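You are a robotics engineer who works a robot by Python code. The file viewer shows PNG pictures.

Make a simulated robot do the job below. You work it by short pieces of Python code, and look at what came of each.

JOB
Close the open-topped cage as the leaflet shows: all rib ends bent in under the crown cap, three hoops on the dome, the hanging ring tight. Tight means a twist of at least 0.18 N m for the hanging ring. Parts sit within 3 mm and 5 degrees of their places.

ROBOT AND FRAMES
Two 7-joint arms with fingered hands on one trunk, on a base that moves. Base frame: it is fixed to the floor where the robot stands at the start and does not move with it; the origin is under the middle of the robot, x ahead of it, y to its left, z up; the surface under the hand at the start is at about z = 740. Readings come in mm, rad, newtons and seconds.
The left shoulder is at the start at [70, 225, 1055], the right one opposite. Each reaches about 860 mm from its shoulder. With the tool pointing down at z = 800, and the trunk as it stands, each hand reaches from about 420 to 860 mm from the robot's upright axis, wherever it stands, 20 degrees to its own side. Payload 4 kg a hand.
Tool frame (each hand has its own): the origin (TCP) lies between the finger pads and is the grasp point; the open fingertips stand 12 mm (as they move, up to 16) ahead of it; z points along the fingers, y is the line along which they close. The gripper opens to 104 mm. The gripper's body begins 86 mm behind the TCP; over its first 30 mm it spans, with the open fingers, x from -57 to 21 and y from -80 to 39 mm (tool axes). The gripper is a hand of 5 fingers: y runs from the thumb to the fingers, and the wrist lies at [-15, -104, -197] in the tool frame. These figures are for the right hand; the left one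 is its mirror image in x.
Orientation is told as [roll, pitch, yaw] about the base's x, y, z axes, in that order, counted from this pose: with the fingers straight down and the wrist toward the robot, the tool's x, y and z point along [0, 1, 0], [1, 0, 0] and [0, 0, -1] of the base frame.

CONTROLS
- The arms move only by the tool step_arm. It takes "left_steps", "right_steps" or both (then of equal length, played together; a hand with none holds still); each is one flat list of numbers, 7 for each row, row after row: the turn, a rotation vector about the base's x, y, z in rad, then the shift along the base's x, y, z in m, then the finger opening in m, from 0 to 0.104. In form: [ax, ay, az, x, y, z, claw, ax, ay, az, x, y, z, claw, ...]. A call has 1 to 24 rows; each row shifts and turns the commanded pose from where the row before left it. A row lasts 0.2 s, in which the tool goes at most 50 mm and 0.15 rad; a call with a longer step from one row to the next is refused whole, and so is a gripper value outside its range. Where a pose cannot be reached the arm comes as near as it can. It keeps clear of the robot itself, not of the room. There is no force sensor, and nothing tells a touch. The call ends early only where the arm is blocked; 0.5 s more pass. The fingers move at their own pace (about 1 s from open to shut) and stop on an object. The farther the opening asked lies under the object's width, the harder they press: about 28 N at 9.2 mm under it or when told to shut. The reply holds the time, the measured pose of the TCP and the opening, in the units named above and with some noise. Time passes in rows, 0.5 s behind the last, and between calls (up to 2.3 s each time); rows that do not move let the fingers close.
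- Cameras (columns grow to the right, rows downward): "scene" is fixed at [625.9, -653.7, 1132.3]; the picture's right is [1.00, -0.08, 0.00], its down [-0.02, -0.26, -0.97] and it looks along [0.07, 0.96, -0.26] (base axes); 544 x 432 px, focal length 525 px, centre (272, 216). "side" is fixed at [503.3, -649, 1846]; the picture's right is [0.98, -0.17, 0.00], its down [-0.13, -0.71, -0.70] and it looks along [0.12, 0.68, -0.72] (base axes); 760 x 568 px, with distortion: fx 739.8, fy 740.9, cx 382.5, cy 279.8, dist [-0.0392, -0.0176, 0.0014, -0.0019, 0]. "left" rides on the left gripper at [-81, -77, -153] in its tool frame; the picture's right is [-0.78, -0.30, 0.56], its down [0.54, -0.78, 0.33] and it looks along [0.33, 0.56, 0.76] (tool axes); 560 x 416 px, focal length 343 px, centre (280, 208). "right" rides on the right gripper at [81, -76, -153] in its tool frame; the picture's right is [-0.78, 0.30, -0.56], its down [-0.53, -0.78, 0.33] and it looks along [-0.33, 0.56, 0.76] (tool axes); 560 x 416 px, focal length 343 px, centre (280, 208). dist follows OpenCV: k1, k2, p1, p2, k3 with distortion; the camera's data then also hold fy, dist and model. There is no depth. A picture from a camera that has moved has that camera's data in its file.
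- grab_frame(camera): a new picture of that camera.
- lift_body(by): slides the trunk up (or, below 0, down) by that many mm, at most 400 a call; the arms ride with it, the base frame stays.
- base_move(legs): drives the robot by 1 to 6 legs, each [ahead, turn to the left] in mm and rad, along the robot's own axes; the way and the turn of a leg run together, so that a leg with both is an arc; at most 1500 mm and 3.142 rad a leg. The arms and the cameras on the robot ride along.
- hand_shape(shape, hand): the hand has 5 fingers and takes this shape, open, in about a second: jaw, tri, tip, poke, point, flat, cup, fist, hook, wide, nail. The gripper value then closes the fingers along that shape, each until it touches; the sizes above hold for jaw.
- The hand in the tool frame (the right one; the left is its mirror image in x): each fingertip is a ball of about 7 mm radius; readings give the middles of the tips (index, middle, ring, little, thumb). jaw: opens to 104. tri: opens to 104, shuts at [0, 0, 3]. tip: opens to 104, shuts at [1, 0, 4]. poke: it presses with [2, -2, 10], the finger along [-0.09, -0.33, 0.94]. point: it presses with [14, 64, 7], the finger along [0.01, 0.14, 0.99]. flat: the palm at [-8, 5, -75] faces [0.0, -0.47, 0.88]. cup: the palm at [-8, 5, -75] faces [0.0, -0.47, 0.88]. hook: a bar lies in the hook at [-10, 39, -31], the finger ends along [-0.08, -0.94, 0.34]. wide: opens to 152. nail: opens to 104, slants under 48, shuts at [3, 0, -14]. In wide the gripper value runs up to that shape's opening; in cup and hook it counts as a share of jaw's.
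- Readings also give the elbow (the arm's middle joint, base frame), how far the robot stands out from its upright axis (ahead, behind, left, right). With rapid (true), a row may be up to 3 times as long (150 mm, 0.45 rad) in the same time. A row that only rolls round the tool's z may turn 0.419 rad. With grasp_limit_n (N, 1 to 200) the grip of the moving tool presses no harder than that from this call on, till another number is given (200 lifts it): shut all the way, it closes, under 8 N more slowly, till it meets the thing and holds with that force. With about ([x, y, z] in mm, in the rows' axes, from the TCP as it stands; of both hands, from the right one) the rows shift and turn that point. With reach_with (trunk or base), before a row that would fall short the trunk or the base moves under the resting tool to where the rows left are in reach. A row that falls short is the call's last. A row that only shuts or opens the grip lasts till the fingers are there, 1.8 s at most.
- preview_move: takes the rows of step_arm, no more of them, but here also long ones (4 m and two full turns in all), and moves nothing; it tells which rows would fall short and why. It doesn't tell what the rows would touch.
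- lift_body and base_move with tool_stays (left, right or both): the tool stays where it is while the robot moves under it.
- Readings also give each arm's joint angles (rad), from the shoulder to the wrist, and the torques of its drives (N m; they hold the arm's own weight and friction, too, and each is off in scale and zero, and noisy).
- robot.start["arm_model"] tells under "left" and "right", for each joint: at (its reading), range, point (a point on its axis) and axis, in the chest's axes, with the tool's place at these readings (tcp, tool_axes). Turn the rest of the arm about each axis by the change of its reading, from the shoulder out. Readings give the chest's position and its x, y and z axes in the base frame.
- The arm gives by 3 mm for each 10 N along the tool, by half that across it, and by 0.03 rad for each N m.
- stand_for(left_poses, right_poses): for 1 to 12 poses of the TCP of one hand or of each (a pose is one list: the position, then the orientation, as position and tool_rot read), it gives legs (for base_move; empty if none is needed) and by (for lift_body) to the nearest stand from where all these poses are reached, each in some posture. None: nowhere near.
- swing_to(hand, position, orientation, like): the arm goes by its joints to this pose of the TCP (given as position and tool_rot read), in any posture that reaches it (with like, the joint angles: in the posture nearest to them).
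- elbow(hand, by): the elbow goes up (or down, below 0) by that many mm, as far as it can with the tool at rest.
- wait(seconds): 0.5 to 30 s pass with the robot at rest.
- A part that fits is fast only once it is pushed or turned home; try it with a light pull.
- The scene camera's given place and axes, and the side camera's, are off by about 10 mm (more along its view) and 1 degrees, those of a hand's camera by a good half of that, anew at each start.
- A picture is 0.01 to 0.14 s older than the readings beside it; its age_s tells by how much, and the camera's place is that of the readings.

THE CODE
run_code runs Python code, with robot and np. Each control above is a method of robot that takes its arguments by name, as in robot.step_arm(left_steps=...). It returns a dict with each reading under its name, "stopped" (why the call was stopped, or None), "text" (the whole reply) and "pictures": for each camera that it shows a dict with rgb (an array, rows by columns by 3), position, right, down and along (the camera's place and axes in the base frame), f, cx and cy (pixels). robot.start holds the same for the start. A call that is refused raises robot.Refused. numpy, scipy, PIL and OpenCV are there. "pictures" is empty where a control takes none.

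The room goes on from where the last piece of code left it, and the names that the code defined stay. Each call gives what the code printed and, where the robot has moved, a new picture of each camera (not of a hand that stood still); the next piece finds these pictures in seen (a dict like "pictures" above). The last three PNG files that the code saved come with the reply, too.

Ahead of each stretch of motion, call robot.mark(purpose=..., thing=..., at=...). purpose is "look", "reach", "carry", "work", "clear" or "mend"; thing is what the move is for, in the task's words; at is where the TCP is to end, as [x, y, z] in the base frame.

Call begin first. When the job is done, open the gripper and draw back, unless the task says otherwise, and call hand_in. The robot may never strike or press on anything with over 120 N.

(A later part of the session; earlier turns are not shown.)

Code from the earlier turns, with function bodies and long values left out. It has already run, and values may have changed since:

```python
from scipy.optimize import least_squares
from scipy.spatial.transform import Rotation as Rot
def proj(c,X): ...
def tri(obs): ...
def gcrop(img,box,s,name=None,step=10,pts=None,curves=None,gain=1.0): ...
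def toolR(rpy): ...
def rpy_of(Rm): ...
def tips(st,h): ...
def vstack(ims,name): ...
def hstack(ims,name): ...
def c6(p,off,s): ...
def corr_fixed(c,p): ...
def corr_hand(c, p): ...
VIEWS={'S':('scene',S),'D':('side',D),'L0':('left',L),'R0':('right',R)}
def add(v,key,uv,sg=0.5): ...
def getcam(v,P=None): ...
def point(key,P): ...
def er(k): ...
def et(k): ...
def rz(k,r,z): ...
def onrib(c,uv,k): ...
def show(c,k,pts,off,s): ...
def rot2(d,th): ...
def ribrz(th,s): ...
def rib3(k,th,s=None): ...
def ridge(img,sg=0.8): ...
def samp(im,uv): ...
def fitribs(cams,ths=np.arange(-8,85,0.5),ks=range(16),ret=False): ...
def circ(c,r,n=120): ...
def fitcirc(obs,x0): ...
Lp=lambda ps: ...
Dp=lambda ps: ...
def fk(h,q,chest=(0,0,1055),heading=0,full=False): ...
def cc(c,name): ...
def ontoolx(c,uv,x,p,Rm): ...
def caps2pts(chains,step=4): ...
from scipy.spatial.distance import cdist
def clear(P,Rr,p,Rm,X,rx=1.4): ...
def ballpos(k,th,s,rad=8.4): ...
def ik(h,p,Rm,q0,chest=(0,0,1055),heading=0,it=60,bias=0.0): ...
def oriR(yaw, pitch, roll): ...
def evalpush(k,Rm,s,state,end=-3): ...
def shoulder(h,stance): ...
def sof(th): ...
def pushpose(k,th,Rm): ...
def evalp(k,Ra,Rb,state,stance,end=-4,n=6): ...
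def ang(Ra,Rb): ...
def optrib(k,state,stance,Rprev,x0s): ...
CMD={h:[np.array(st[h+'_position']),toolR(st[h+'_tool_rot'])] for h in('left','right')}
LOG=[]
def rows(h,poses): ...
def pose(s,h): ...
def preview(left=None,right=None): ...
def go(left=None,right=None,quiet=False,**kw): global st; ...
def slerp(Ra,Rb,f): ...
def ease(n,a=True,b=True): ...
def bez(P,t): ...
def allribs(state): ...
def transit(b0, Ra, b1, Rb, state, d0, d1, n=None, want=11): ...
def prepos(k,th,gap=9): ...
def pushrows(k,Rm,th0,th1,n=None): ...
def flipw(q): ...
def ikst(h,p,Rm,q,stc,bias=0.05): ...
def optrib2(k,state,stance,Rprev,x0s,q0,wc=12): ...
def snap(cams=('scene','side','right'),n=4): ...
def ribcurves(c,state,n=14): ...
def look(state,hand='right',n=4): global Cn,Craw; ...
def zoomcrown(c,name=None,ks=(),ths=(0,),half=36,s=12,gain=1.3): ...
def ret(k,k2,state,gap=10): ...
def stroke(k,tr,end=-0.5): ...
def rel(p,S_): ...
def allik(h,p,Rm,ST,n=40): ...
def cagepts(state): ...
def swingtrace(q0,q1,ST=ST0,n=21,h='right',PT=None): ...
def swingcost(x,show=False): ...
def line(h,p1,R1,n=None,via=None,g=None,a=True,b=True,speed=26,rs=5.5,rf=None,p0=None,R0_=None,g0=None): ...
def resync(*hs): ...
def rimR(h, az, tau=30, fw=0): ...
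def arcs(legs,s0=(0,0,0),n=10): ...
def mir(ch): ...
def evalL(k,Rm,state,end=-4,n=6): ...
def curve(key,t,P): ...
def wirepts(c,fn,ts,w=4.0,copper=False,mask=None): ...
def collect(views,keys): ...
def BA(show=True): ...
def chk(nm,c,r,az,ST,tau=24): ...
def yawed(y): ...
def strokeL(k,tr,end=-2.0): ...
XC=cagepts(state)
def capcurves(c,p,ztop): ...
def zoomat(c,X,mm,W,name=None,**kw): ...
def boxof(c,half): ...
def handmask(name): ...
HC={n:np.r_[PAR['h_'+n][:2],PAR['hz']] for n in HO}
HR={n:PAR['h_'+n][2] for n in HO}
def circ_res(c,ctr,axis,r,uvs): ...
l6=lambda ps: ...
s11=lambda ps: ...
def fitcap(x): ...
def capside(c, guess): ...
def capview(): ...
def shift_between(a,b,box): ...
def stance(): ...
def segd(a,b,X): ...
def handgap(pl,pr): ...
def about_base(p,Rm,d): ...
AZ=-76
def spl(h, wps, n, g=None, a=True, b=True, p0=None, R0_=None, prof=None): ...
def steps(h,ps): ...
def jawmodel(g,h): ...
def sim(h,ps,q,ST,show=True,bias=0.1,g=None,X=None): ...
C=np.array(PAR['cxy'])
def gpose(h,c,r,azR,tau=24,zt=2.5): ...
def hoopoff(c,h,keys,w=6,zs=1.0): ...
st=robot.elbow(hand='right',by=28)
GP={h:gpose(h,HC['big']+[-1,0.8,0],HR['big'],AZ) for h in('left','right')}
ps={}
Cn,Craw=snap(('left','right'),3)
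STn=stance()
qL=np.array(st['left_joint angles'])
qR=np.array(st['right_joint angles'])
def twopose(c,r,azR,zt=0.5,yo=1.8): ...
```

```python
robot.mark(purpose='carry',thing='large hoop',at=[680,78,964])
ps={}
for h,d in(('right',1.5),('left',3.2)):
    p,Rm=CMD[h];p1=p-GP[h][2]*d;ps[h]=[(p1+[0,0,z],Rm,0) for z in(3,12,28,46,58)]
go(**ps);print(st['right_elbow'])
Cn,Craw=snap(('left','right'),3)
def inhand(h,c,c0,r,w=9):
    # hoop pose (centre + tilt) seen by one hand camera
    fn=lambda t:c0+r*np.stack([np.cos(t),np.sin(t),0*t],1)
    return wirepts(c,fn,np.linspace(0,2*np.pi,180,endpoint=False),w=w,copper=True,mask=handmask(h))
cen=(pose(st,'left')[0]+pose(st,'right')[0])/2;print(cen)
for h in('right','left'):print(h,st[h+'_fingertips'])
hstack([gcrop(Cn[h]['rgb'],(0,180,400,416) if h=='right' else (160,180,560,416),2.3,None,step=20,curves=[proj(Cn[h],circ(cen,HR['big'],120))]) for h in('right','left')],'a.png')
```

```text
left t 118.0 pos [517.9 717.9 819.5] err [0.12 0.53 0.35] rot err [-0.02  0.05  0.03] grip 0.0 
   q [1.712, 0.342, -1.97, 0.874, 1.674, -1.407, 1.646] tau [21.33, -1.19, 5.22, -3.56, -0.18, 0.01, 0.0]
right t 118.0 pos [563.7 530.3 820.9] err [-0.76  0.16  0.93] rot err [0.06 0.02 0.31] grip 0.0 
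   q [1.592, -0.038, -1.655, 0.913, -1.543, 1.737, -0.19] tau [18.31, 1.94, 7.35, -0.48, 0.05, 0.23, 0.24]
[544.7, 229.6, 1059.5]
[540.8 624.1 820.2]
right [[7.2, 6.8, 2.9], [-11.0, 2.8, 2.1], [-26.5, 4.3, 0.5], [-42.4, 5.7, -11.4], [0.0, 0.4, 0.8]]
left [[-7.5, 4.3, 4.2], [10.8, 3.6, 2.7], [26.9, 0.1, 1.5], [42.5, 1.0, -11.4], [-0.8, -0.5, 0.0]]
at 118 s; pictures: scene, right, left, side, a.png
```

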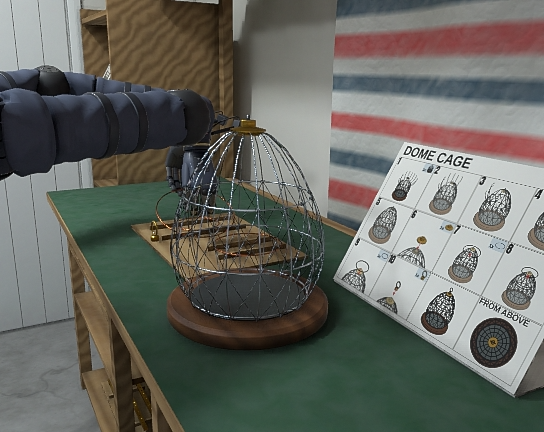

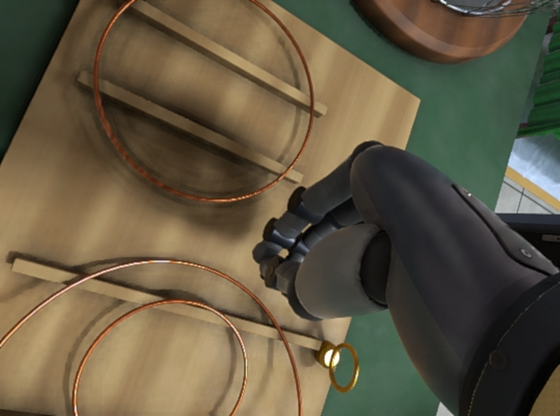

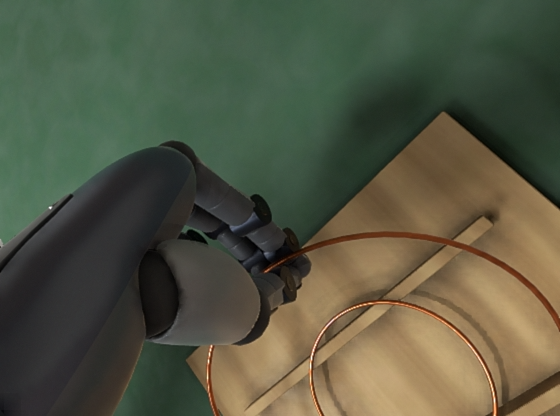

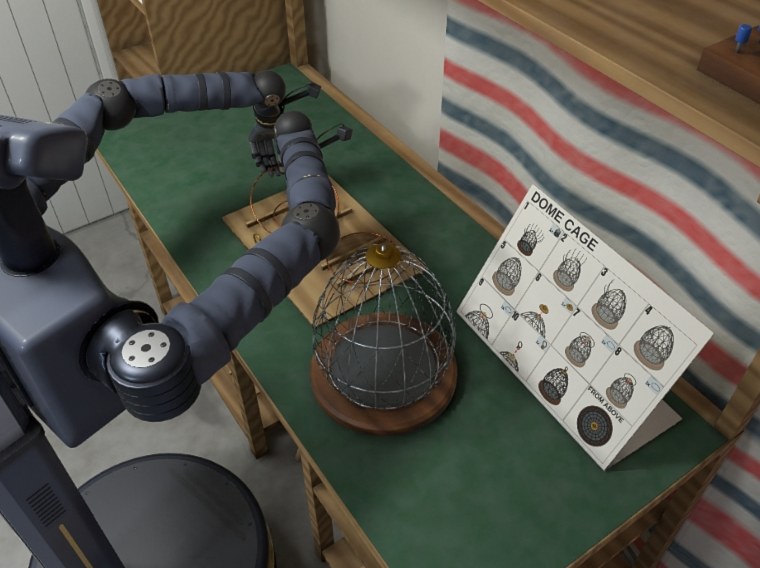

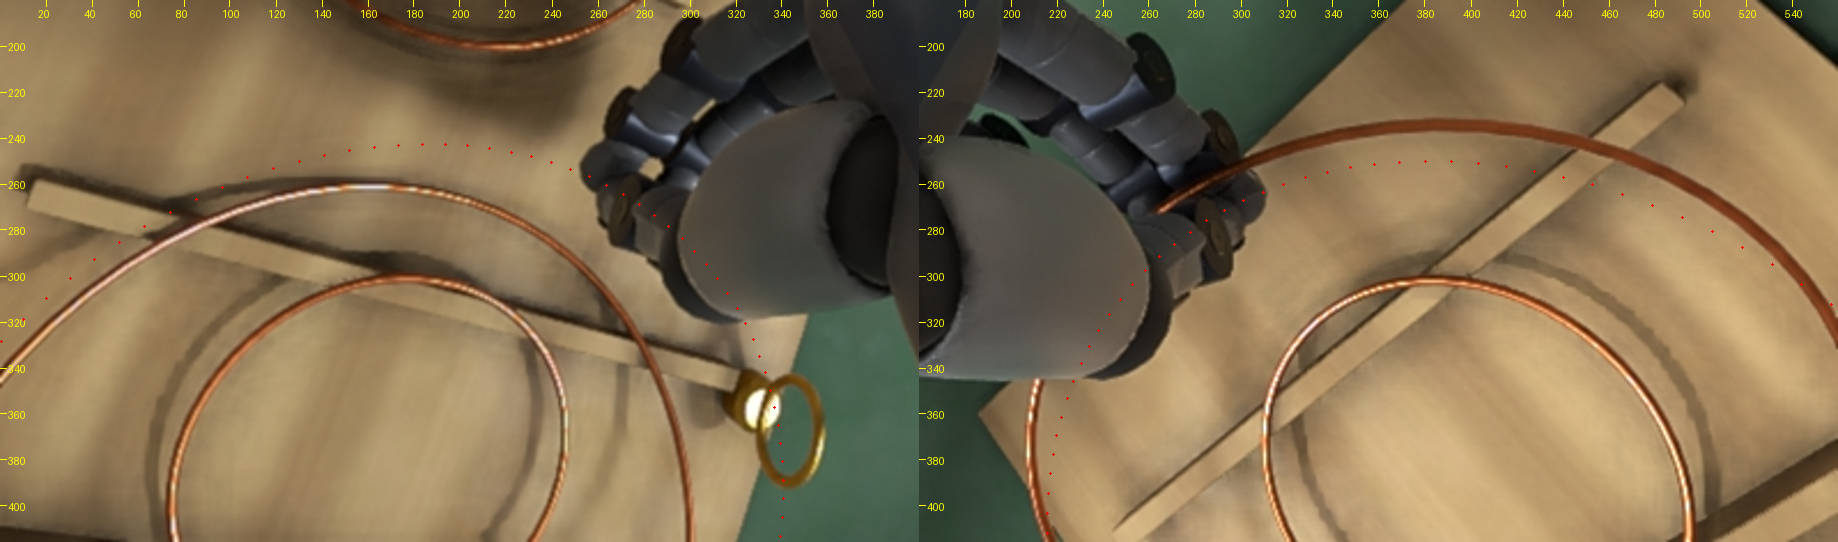

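```python
Cn,Craw=snap(('left','right','side','scene'),4)
def c3(x,r,t):
    Rm=Rot.from_rotvec([x[3],x[4],0]).as_matrix();return x[:3]+r*np.stack([np.cos(t),np.sin(t),0*t],1)@Rm.T
def fitcirc(x0,r,cams,ws=(9,6,4.5),n=180,prior=None):
    x=np.array(x0,float)
    for w in ws:
        ob=[]
        for nm,c in cams.items():
            o=wirepts(c,lambda t:c3(x,r,t),np.linspace(0,2*np.pi,n,endpoint=False),w=w if nm in('left','right') else min(w,3.2),copper=True,mask=handmask(nm))
            if len(o):ob.append((nm,c,o))
        xp=x.copy()
        s=least_squares(lambda x:np.concatenate([((proj(c,c3(x,r,o[:,0]))-o[:,1:3])*o[:,3:5]).sum(1)/0.7 for nm,c,o in ob]+[(x-xp)/np.array([10,10,10,.1,.1])]),x,loss='soft_l1');x=s.x
    print('fit',x[:3].round(1),np.degrees(x[3:]).round(2),[(nm,len(o)) for nm,c,o in ob],'rms',(np.sqrt(np.mean(s.fun**2))*.7).round(2));return x
man={'right':[(0,346),(40,312),(100,272),(160,261),(220,272),(260,301),(290,356),(300,410)],'left':[(270,270),(320,245),(390,234),(460,247),(520,281),(558,328),(209,370),(213,405)]}
tt=np.linspace(0,2*np.pi,1500)
s=least_squares(lambda x:np.concatenate([cdist(np.array(v,float),proj(Cn[h],c3(x,HR['big'],tt))).min(1) for h,v in man.items()]),[540,628,790,0.3,0.1],diff_step=1e-3,x_scale=[1,1,1,.01,.01]);print(s.x,s.fun.round(1))
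xb=fitcirc(s.x,HR['big'],{k:Cn[k] for k in('left','right')},ws=(6,4.5))
def wire_in_tool(h,x,r,xs=(6,-11,-27)):
    p,Rm=pose(st,h);T=(c3(x,r,np.linspace(0,2*np.pi,3600))-p)@Rm;T=T[np.linalg.norm(T,axis=1)<r*0.9]
    return np.array([T[np.argmin(np.abs(T[:,0]-(a if h=='right' else -a)))] for a in xs]).round(1).tolist()
print(wire_in_tool('left',xb,HR['big']));W=c3(xb,HR['big'],tt);print(W[W[:,2].argmin()],W[W[:,2].argmax()])
print('small',hoopoff(Cn['right'],'right',['small']),'mid',hoopoff(Cn['right'],'right',['mid']))
hstack([zoomat(Cn[h],pose(st,h)[0],35,700,curves=[proj(Cn[h],c3(xb,HR['big'],tt[::6]))]) for h in('right','left')],'a.png')
hstack([gcrop(Cn['scene']['rgb'],(130,140,250,260),6),gcrop(Cn['side']['rgb'],(230,130,350,260),6)],'b.png')
```

```text
[534.57 637.04 788.     0.36   0.17] [3.6 0.6 3.2 1.5 1.7 0.6 2.4 2.2 0.2 0.6 1.3 0.3 2.  3.  1.8 2.3]
fit [535.6 637.6 783.4] [21.18  6.83] [('left', 15), ('right', 19)] rms 0.2
[[-6.0, 7.0, -3.6], [11.0, 6.7, -3.8], [27.1, 4.4, -2.1]]
[563.42 551.8  746.45] [507.97 723.53 820.31]
small (array([ 0.35,  0.59, -1.66]), 55, np.float64(0.21888189519481643)) mid (array([-0.19,  0.35, -0.72]), 95, np.float64(0.27185320046171507))
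box (211, 205, 335, 329) scale 6
box (221, 207, 357, 343) scale 5
at 118 s; pictures: a.png, b.png
```

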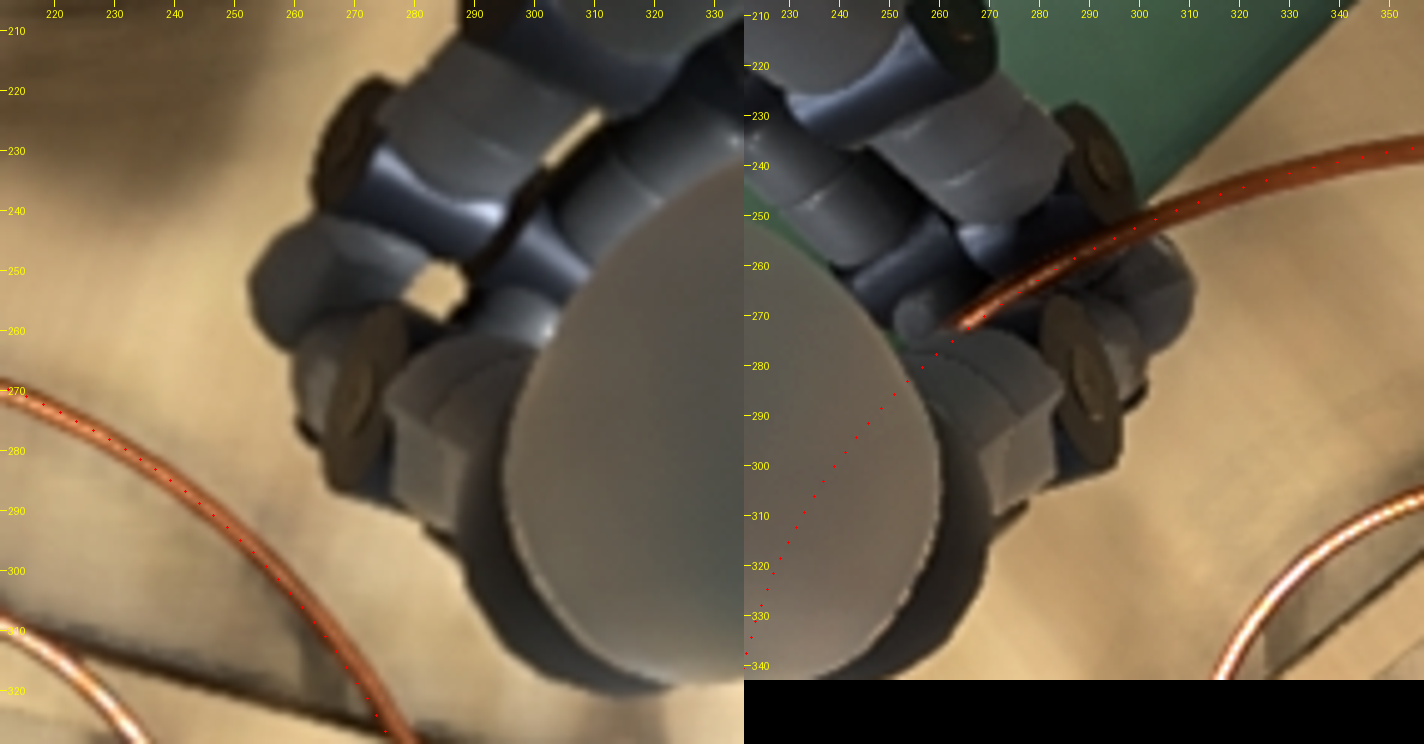

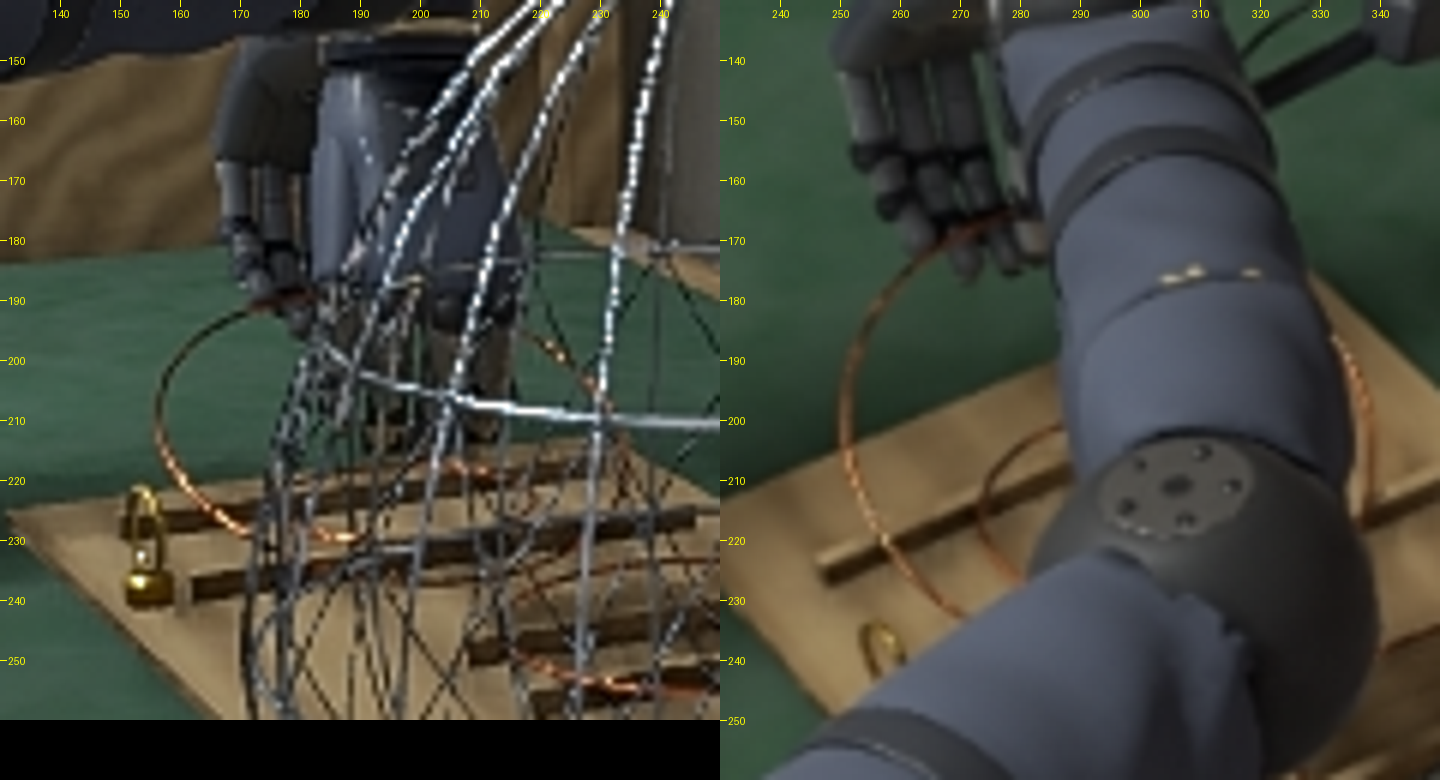

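```python
robot.mark(purpose='mend',thing='large hoop',at=[519.5,711,761])
oL=GP['left'][2];p1=np.r_[(HC['big']+[-1,0.8,0]+oL*90.5)[:2],760.8]
pl=line('left',p1,CMD['left'][1],n=7,g=0)
pr=[(CMD['right'][0],CMD['right'][1],2.0)]*7
go(left=pl,right=pr)
print(st['right_fingertips'],st['left_fingertips'])
Cn,Craw=snap(('left','right'),3)
xb=fitcirc(np.r_[HC['big'],0,0],HR['big'],Cn,ws=(12,6,4.5));print(wire_in_tool('left',xb,HR['big']))
hstack([gcrop(Cn[h]['rgb'],(0,180,400,416) if h=='right' else (160,180,560,416),2.3,None,step=20,curves=[proj(Cn[h],c3(xb,HR['big'],tt[::12]))]) for h in('right','left')],'a.png')
```

```text
left t 119.9 pos [517.7 712.6 760.9] err [-1.28  0.03  0.1 ] rot err [-0.02  0.05 -0.09] grip 0.0 
   q [1.63, 0.325, -2.011, 0.869, 1.66, -1.311, 1.677] tau [22.22, -0.18, 4.81, -2.75, -0.24, -0.06, 0.05]
right t 119.9 pos [563.7 530.4 820.9] err [-0.76  0.26  0.93] rot err [0.17 0.04 0.31] grip 0.0 
   q [1.593, -0.038, -1.655, 0.913, -1.543, 1.738, -0.19] tau [17.57, 1.5, 7.27, -0.76, 0.04, 0.21, 0.19]
[[5.8, 6.1, 4.1], [-11.0, 2.8, 2.1], [-26.5, 4.3, 0.5], [-42.4, 5.7, -11.4], [-1.0, -0.4, 1.2]] [[-7.5, 4.3, 4.2], [10.8, 3.6, 2.7], [26.9, 0.1, 1.5], [42.5, 1.0, -11.4], [-0.3, 1.0, -0.8]]
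fit [540.8 624.4 761.2] [2.58 1.04] [('left', 17), ('right', 24)] rms 0.53
[[-5.9, 3.5, -7.0], [11.1, 2.9, -6.8], [27.0, -0.2, -5.4]]
at 120 s; pictures: scene, left, side, a.png
```

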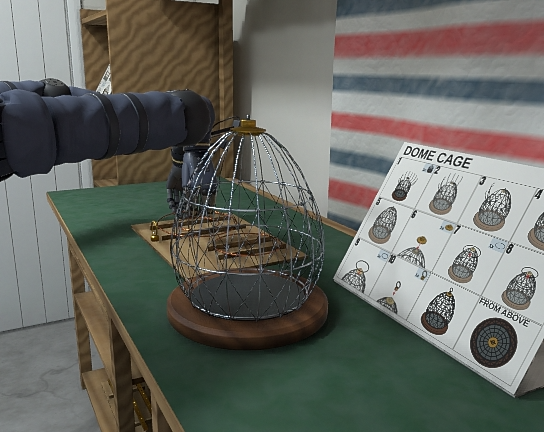

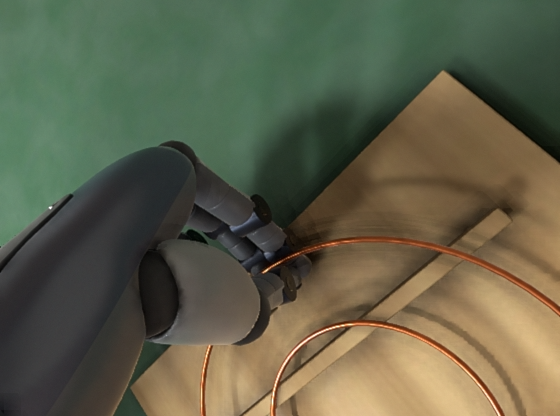

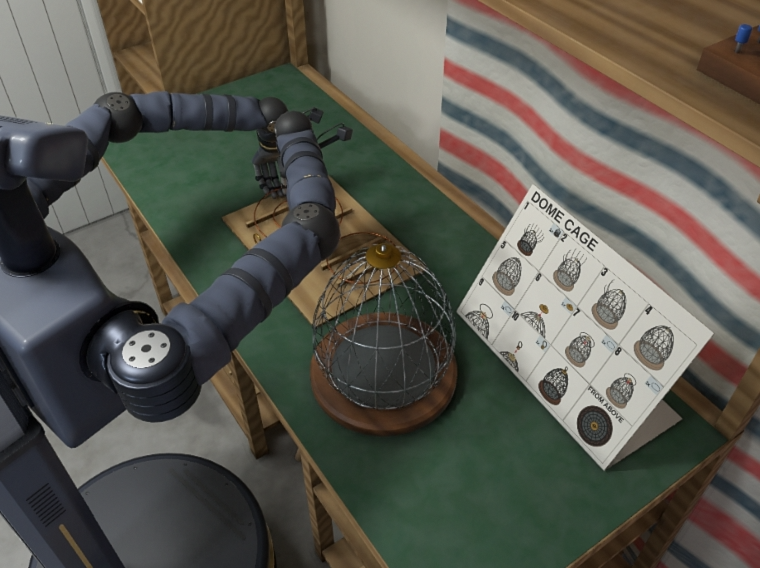

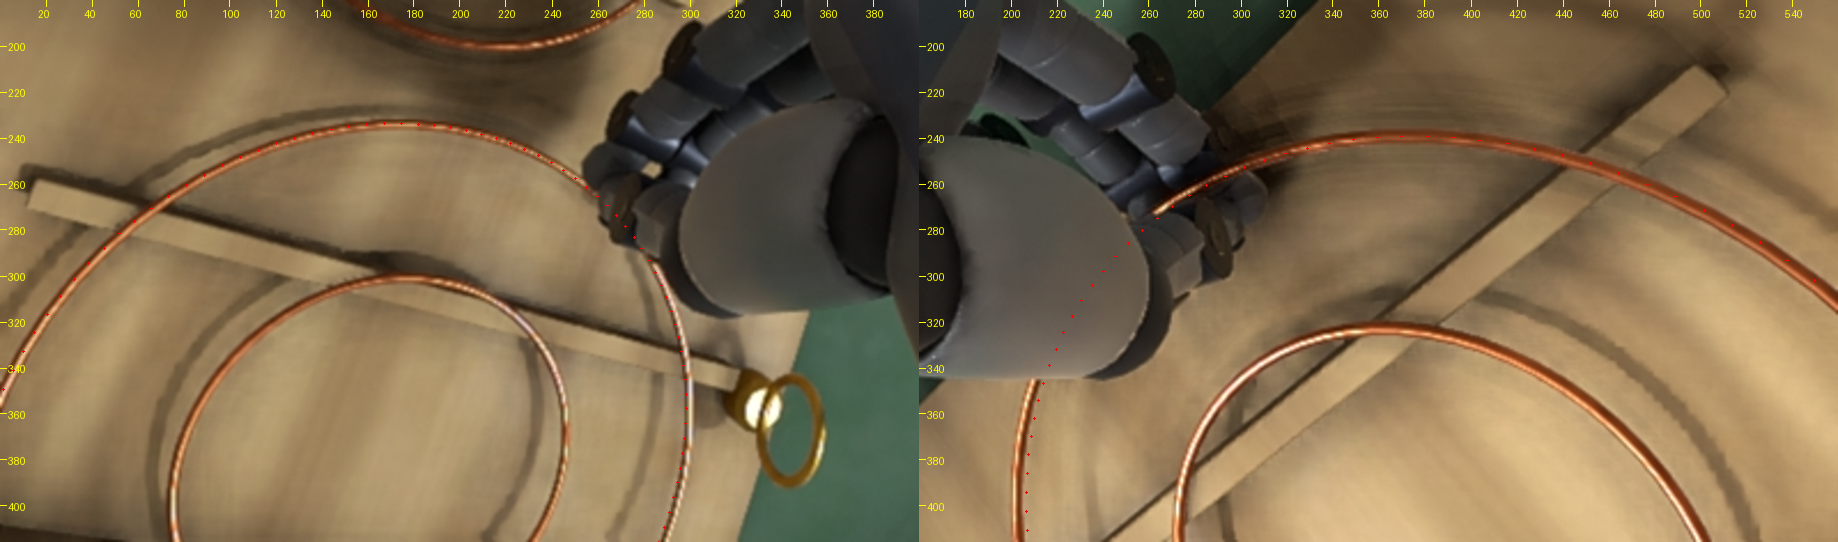

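```python
cb=np.array([540.8,624.6,761.3]);GP={h:gpose(h,cb,HR['big'],AZ,zt=1.0) for h in('left','right')}
p,Rm=CMD['left'];pl=[(p+[0,0,.5],Rm,12),(p+[0,0,1.2],Rm,12)]+line('left',GP['left'][0],Rm,n=4,p0=p+[0,0,1.2],g=12)
pr=line('right',GP['right'][0]+[0,0,13]+GP['right'][2]*3,GP['right'][1],n=6,g=12)
go(left=pl,right=pr);print(st['right_elbow'])
print(st['right_fingertips'],st['left_fingertips'])
Cn,Craw=snap(('left','right'),3)
HC['big']=cb
for h in('right','left'):
    d=hoopoff(Cn[h],h,['big'],w=12,zs=.5)[0];print(h,d,'small',hoopoff(Cn[h],h,['small'],w=9,zs=.5)[0],wire_in_tool(h,np.r_[cb+d,0,0],HR['big']))
hstack([zoomat(Cn[h],GP[h][0],45,800,curves=[proj(Cn[h],circ(HC[k],HR[k],200)) for k in HC]) for h in('right','left')],'a.png')
```

```text
left t 121.4 pos [515.3 719.3 763.8] err [-1.82 -0.29  1.59] rot err [ 0.06 -0.04 -0.21] grip 12.5 
   q [1.627, 0.326, -2.004, 0.843, 1.662, -1.314, 1.651] tau [20.1, 0.08, 4.05, -2.54, -0.27, -0.21, 0.02]
right t 121.4 pos [562.8 527.6 776.7] err [-2.41  0.9   1.49] rot err [ 0.16 -0.12  0.47] grip 10.6 
   q [1.525, -0.035, -1.689, 0.92, -1.578, 1.67, -0.183] tau [13.49, 3.87, 7.17, -0.32, -0.01, 0.18, 0.22]
[544.2, 229.7, 1035.7]
[[5.3, 12.7, 3.8], [-10.7, 13.9, 3.7], [-27.3, 13.4, 0.2], [-41.4, 15.4, -12.4], [0.2, -13.8, 3.0]] [[-4.3, 12.0, 4.4], [11.4, 12.2, 3.2], [27.7, 13.2, 1.0], [43.3, 15.0, -12.5], [0.0, -12.3, 3.4]]
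right [-0.63 -0.76 -0.06] small [-0.78 -0.88  0.81] [[6.0, 5.0, 14.7], [-11.0, 4.3, 15.0], [-27.1, 1.0, 16.4]]
left [-1.38  0.35 -0.04] small [-1.17  1.96  0.02] [[-6.0, 1.0, 2.3], [11.0, 0.5, 2.6], [27.0, -2.6, 3.9]]
box (183, 187, 331, 335) scale 5
box (205, 187, 379, 361) scale 5
at 121 s; pictures: scene, right, left, side, a.png
```

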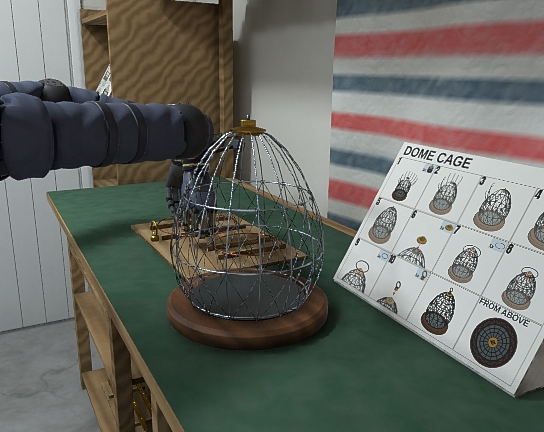

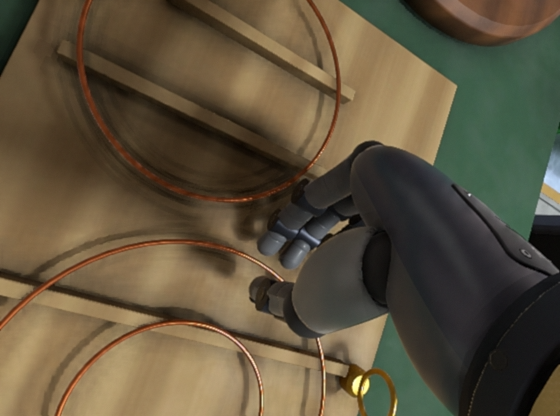

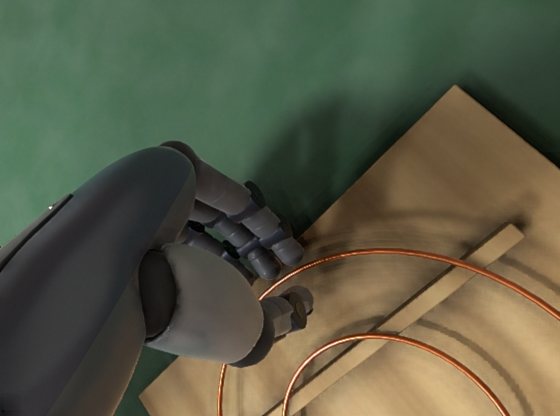

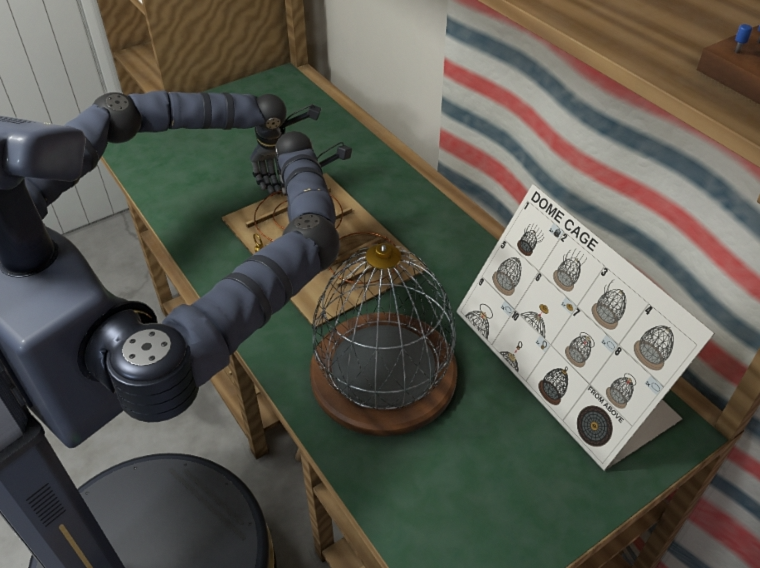

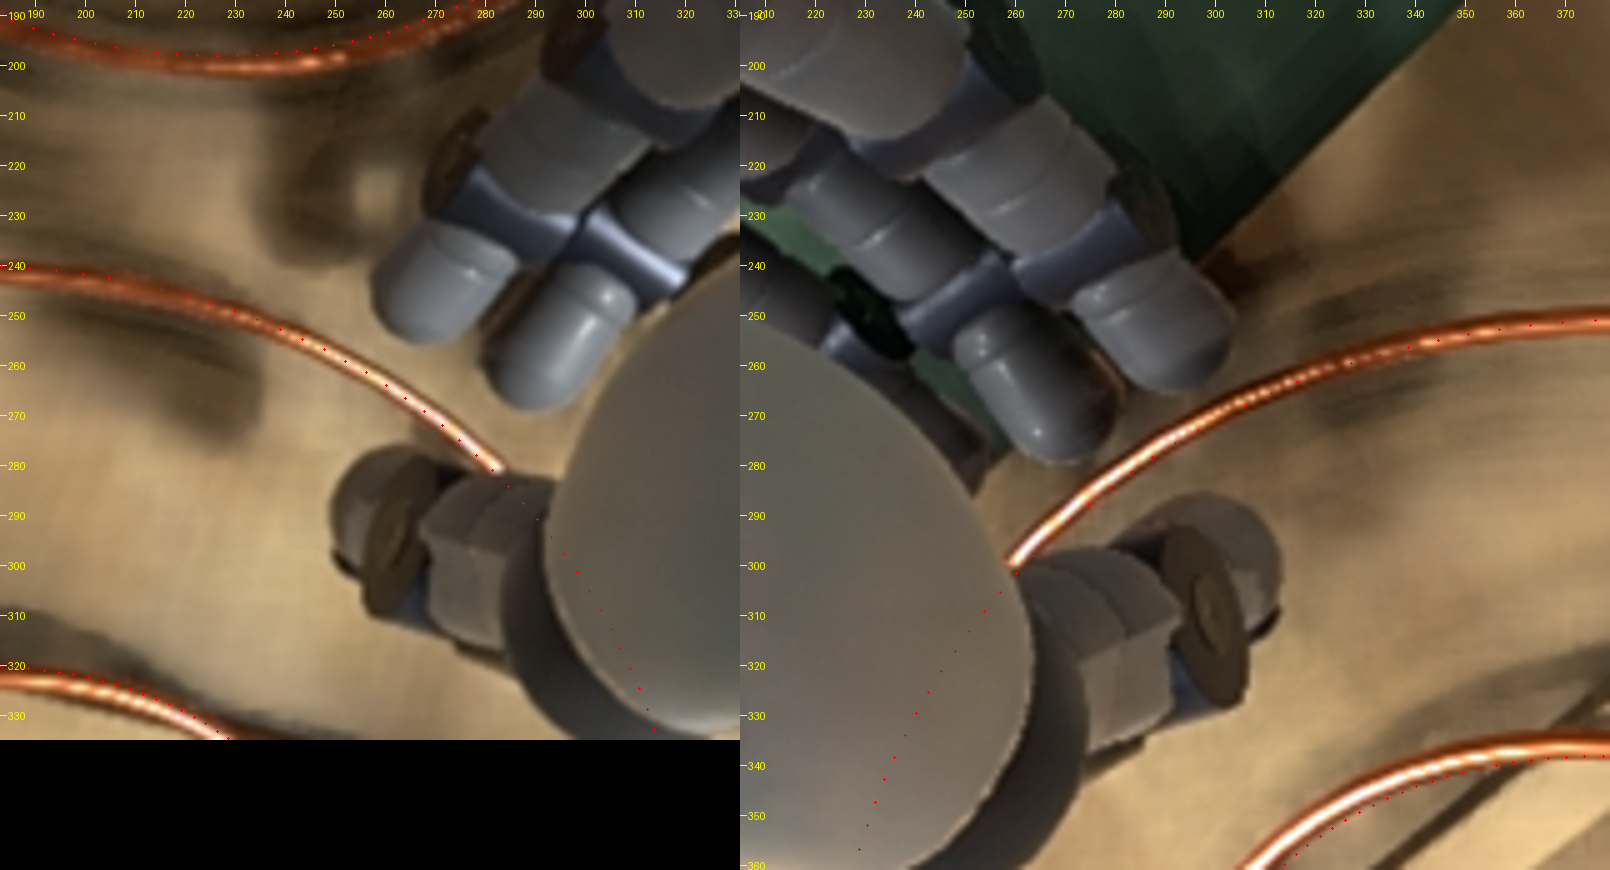

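```python
C2,C2r=snap(('scene','side'),6)
e=np.array(st['right_elbow']);print(np.sort(np.linalg.norm(XC-e,axis=1))[:3],XC[np.linalg.norm(XC-e,axis=1).argmin()])
_,_,pts,_=fk('right',np.array(st['right_joint angles']),(STn[0],STn[1],STn[3]),STn[2],True);print(pts.round(),segd(pts[1],pts[3],XC),segd(pts[3],pts[5],XC))
print([ (s['time'],s['right_joint torques'][:4]) for s in LOG[-7:]])
ref=LOG[-7]['pictures'];print(LOG[-7]['time'],list(ref))
for box in[(232,110,268,140),(270,150,325,260),(180,300,330,350)]:print(shift_between(ref['scene']['rgb'],C2['scene']['rgb'],box))
for box in[(365,238,405,272),(400,270,460,380),(320,390,450,435)]:print(shift_between(ref['side']['rgb'],C2['side']['rgb'],box))
hstack([gcrop(C2['scene']['rgb'],(150,90,270,200),7,gain=1.5),gcrop(C2['side']['rgb'],(280,200,400,310),7,gain=1.5)],'a.png')
```

```text
[62.91 62.91 63.09] [593.25 216.41 998.62]
[[ 266.   52. 1056.]
 [ 310.   -3. 1056.]
 [ 385.   62. 1051.]
 [ 545.  229. 1039.]
 [ 559.  329. 1027.]
 [ 544.  538. 1002.]
 [ 547.  526.  948.]] 63.52865697066418 63.52865697066418
[(109.9, [18.17, 2.94, 6.82, -1.82]), (113.2, [17.19, 2.25, 7.24, -0.83]), (115.0, [17.94, 2.0, 6.77, -0.95]), (116.5, [16.62, 2.97, 5.96, -0.91]), (118.0, [18.31, 1.94, 7.35, -0.48]), (119.9, [17.57, 1.5, 7.27, -0.76]), (121.4, [13.49, 3.87, 7.17, -0.32])]
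109.9 []
Traceback (most recent call last):
  File "code91", line 6, in <module>
    for box in[(232,110,268,140),(270,150,325,260),(180,300,330,350)]:print(shift_between(ref['scene']['rgb'],C2['scene']['rgb'],box))
                                                                                          ~~~^^^^^^^^^
KeyError: 'scene'
at 121 s; pictures: none, as the robot has not moved
```

```python
print([k for k in VIEWS if VIEWS[k][0] in('scene','side')])
refS=VIEWS['S'][1]['rgb'];refD=VIEWS['D'][1]['rgb']
for box in[(280,220,330,300),(180,310,330,350),(420,160,530,300)]:print('scene',shift_between(refS,C2['scene']['rgb'],box))
for box in[(420,330,460,390),(320,400,450,435),(540,230,680,400)]:print('side',shift_between(refD,C2['side']['rgb'],box))
hstack([gcrop(C2['scene']['rgb'],(150,90,270,200),7,gain=1.5,pts=proj(C2['scene'],[np.r_[C,1068.8],e])),gcrop(C2['side']['rgb'],(280,200,400,310),7,gain=1.5,pts=proj(C2['side'],[np.r_[C,1068.8],e]))],'a.png')
```

```text
['S', 'D']
scene [0.12 0.09]
scene [0.15 0.15]
scene [-0.  0.]
side [ 0.31 -0.02]
side [0.14 0.25]
side [-0.02  0.02]
at 121 s; pictures: a.png
```

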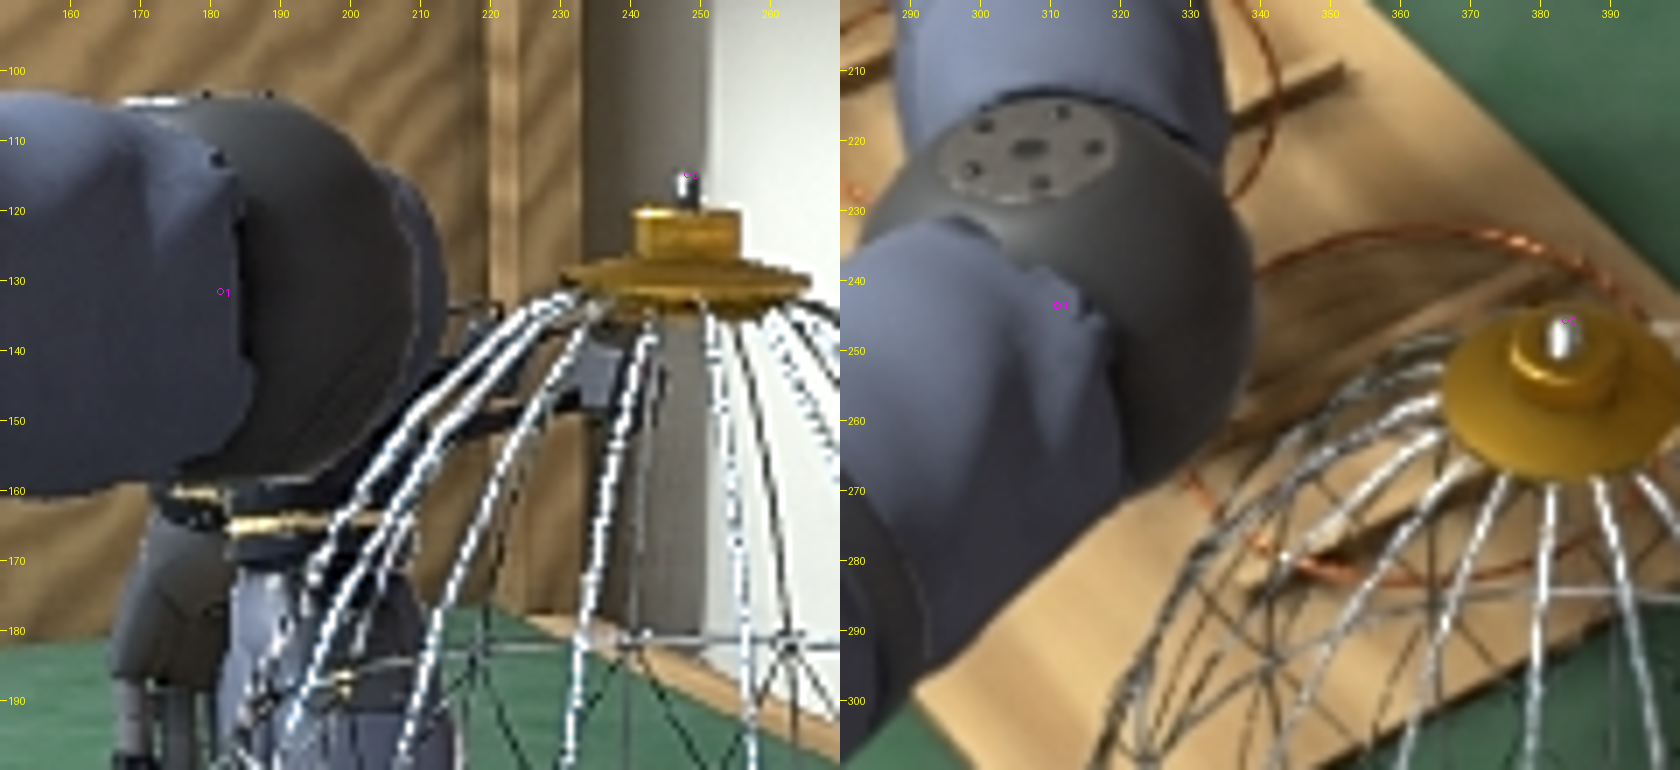

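```python
st=robot.elbow(hand='right',by=35);print(st['right_elbow'],st['right_joint angles'],st['right_position'],st['right_joint torques'])
cb=np.array([540.0,624.4,761.3]);GP={h:gpose(h,cb,HR['big'],AZ,zt=0.3) for h in('left','right')}
pr=line('right',GP['right'][0]+[0.5,0,-0.3],GP['right'][1],n=3,via=[GP['right'][0]+[0,0,6]+GP['right'][2]*2.5],g=12)
pr[-1]=pr[-1][:2]+(8,)
pl=[(CMD['left'][0],CMD['left'][1],12)]*2+[(GP['left'][0]+[1,0,-0.8],GP['left'][1],8)]
go(left=pl,right=pr,grasp_limit_n=5);print(st['right_elbow'])
print(st['right_fingertips'],st['left_fingertips'])
Cn,Craw=snap(('left','right'),3)
for h in('right','left'):
    d=hoopoff(Cn[h],h,['big'],w=12,zs=.5)[0];print(h,d,wire_in_tool(h,np.r_[HC['big']+d,0,0],HR['big']),tips(st,h)[:,2])
hstack([zoomat(Cn[h],GP[h][0],35,700,curves=[proj(Cn[h],circ(HC[k],HR[k],200)) for k in HC]) for h in('right','left')],'a.png')
```

```text
[540.3, 233.9, 1067.9] [1.632, -0.061, -1.922, 0.916, -1.346, 1.55, -0.197] [563.2, 526.9, 776.5] [17.18, 2.33, 7.25, -2.13, -0.03, 0.3, 0.14]
left t 123.6 pos [517.8 718.1 761.7] err [ 0.42 -1.02  0.93] rot err [-0.02  0.05 -0.09] grip 10.9 
   q [1.618, 0.326, -1.991, 0.84, 1.648, -1.316, 1.655] tau [20.84, -0.65, 4.78, -3.36, -0.15, 0.07, -0.02]
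right t 123.6 pos [563.4 528.2 763.2] err [-0.72 -1.48  1.93] rot err [0.23 0.06 0.31] grip 8.4 
   q [1.573, -0.063, -1.854, 0.888, -1.433, 1.573, -0.199] tau [16.82, 1.1, 6.45, -1.47, -0.03, 0.15, 0.24]
[539.5, 233.0, 1049.0]
[[5.4, 8.8, 2.9], [-10.8, 10.7, 2.8], [-26.3, 10.9, -0.2], [-42.2, 15.3, -12.0], [-0.8, -8.8, 2.6]] [[-6.2, 7.8, 3.1], [11.5, 9.8, 3.3], [27.5, 11.4, 1.1], [43.5, 13.2, -11.8], [-1.6, -8.2, 0.7]]
right [-0.97 -0.59 -0.01] [[6.1, -0.4, 2.3], [-10.9, -0.9, 2.5], [-27.1, -4.0, 3.9]] [756.94 756.25 758.91 767.86 764.44]
left [-0.03 -0.26  0.1 ] [[-6.0, 0.8, -0.0], [11.0, 0.5, 0.1], [27.0, -2.4, 1.4]] [755.69 754.71 756.08 767.15 764.4 ]
box (207, 205, 331, 329) scale 6
box (219, 208, 353, 342) scale 5
at 124 s; pictures: scene, right, side, a.png
```

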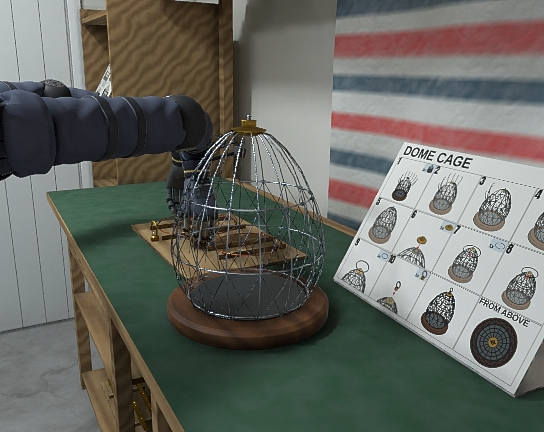

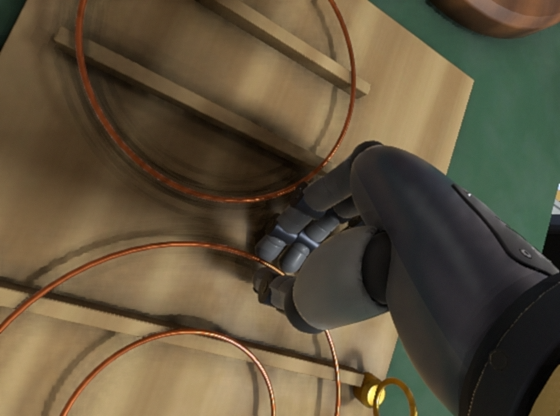

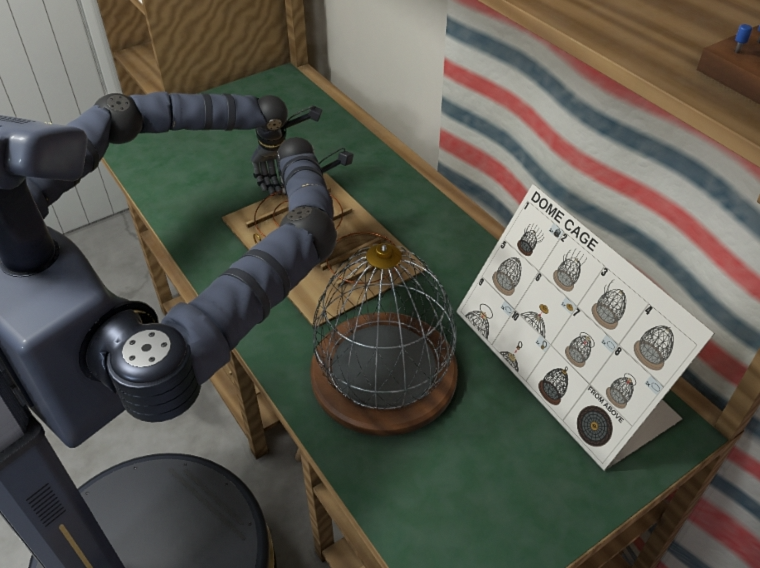

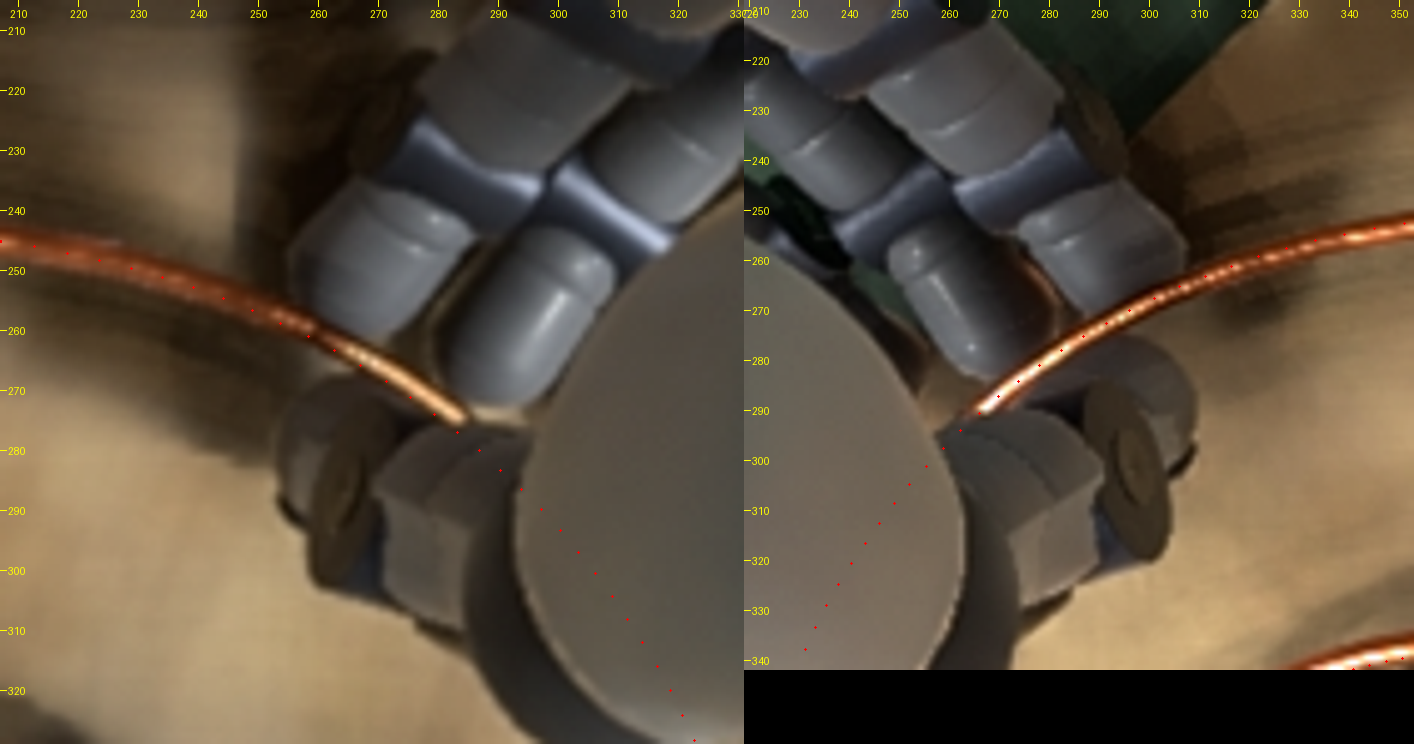

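```python
pR=CMD['right'][0]+[0,0.4,-2.2];pL=CMD['left'][0]+[0,0.4,-0.5]
go(left=[(pL,CMD['left'][1],8)]+[(pL,CMD['left'][1],6.4)]*3,right=[(pR,CMD['right'][1],8)]+[(pR,CMD['right'][1],6.4)]*3,grasp_limit_n=7)
print(st['right_fingertips'],st['left_fingertips'])
Cn,Craw=snap(('left','right'),3)
for h in('right','left'):
    d=hoopoff(Cn[h],h,['big'],w=12,zs=.5)[0];print(h,d,wire_in_tool(h,np.r_[HC['big']+d,0,0],HR['big']),tips(st,h)[:,2])
hstack([zoomat(Cn[h],GP[h][0],35,700,curves=[proj(Cn[h],circ(HC[k],HR[k],200)) for k in HC]) for h in('right','left')],'a.png')
```

```text
left t 125.6 pos [518.2 718.5 762.2] err [ 0.82 -1.02  1.93] rot err [-0.02  0.05 -0.15] grip 6.2 
   q [1.613, 0.323, -1.991, 0.831, 1.648, -1.314, 1.649] tau [20.91, -0.65, 4.45, -2.86, -0.31, -0.05, 0.02]
right t 125.6 pos [563.4 528.6 763.5] err [-0.72 -1.48  4.43] rot err [ 0.17 -0.17  0.16] grip 6.0 
   q [1.552, -0.063, -1.817, 0.881, -1.475, 1.59, -0.199] tau [13.87, 1.19, 5.34, -0.91, 0.01, -0.11, 0.21]
[[6.0, 9.2, 4.8], [-11.1, 10.7, 3.7], [-26.3, 10.9, -0.2], [-42.1, 13.5, -11.8], [-0.1, -10.6, 3.4]] [[-6.2, 7.8, 3.1], [11.4, 8.6, 4.3], [27.4, 10.1, -0.4], [43.1, 11.1, -12.1], [0.5, -9.7, 3.4]]
right [ 0.96 -1.2  -0.15] [[6.0, 1.2, 2.1], [-11.0, 0.4, 2.4], [-26.9, -2.9, 3.8]] [755.38 755.71 759.13 768.6  764.73]
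left [-0.73 -2.39  0.  ] [[-6.0, -1.1, 1.4], [11.0, -1.2, 1.5], [27.0, -3.8, 2.7]] [756.19 754.78 758.48 768.78 763.04]
box (210, 206, 334, 330) scale 6
box (219, 206, 353, 340) scale 5
at 126 s; pictures: scene, left, side, a.png
```

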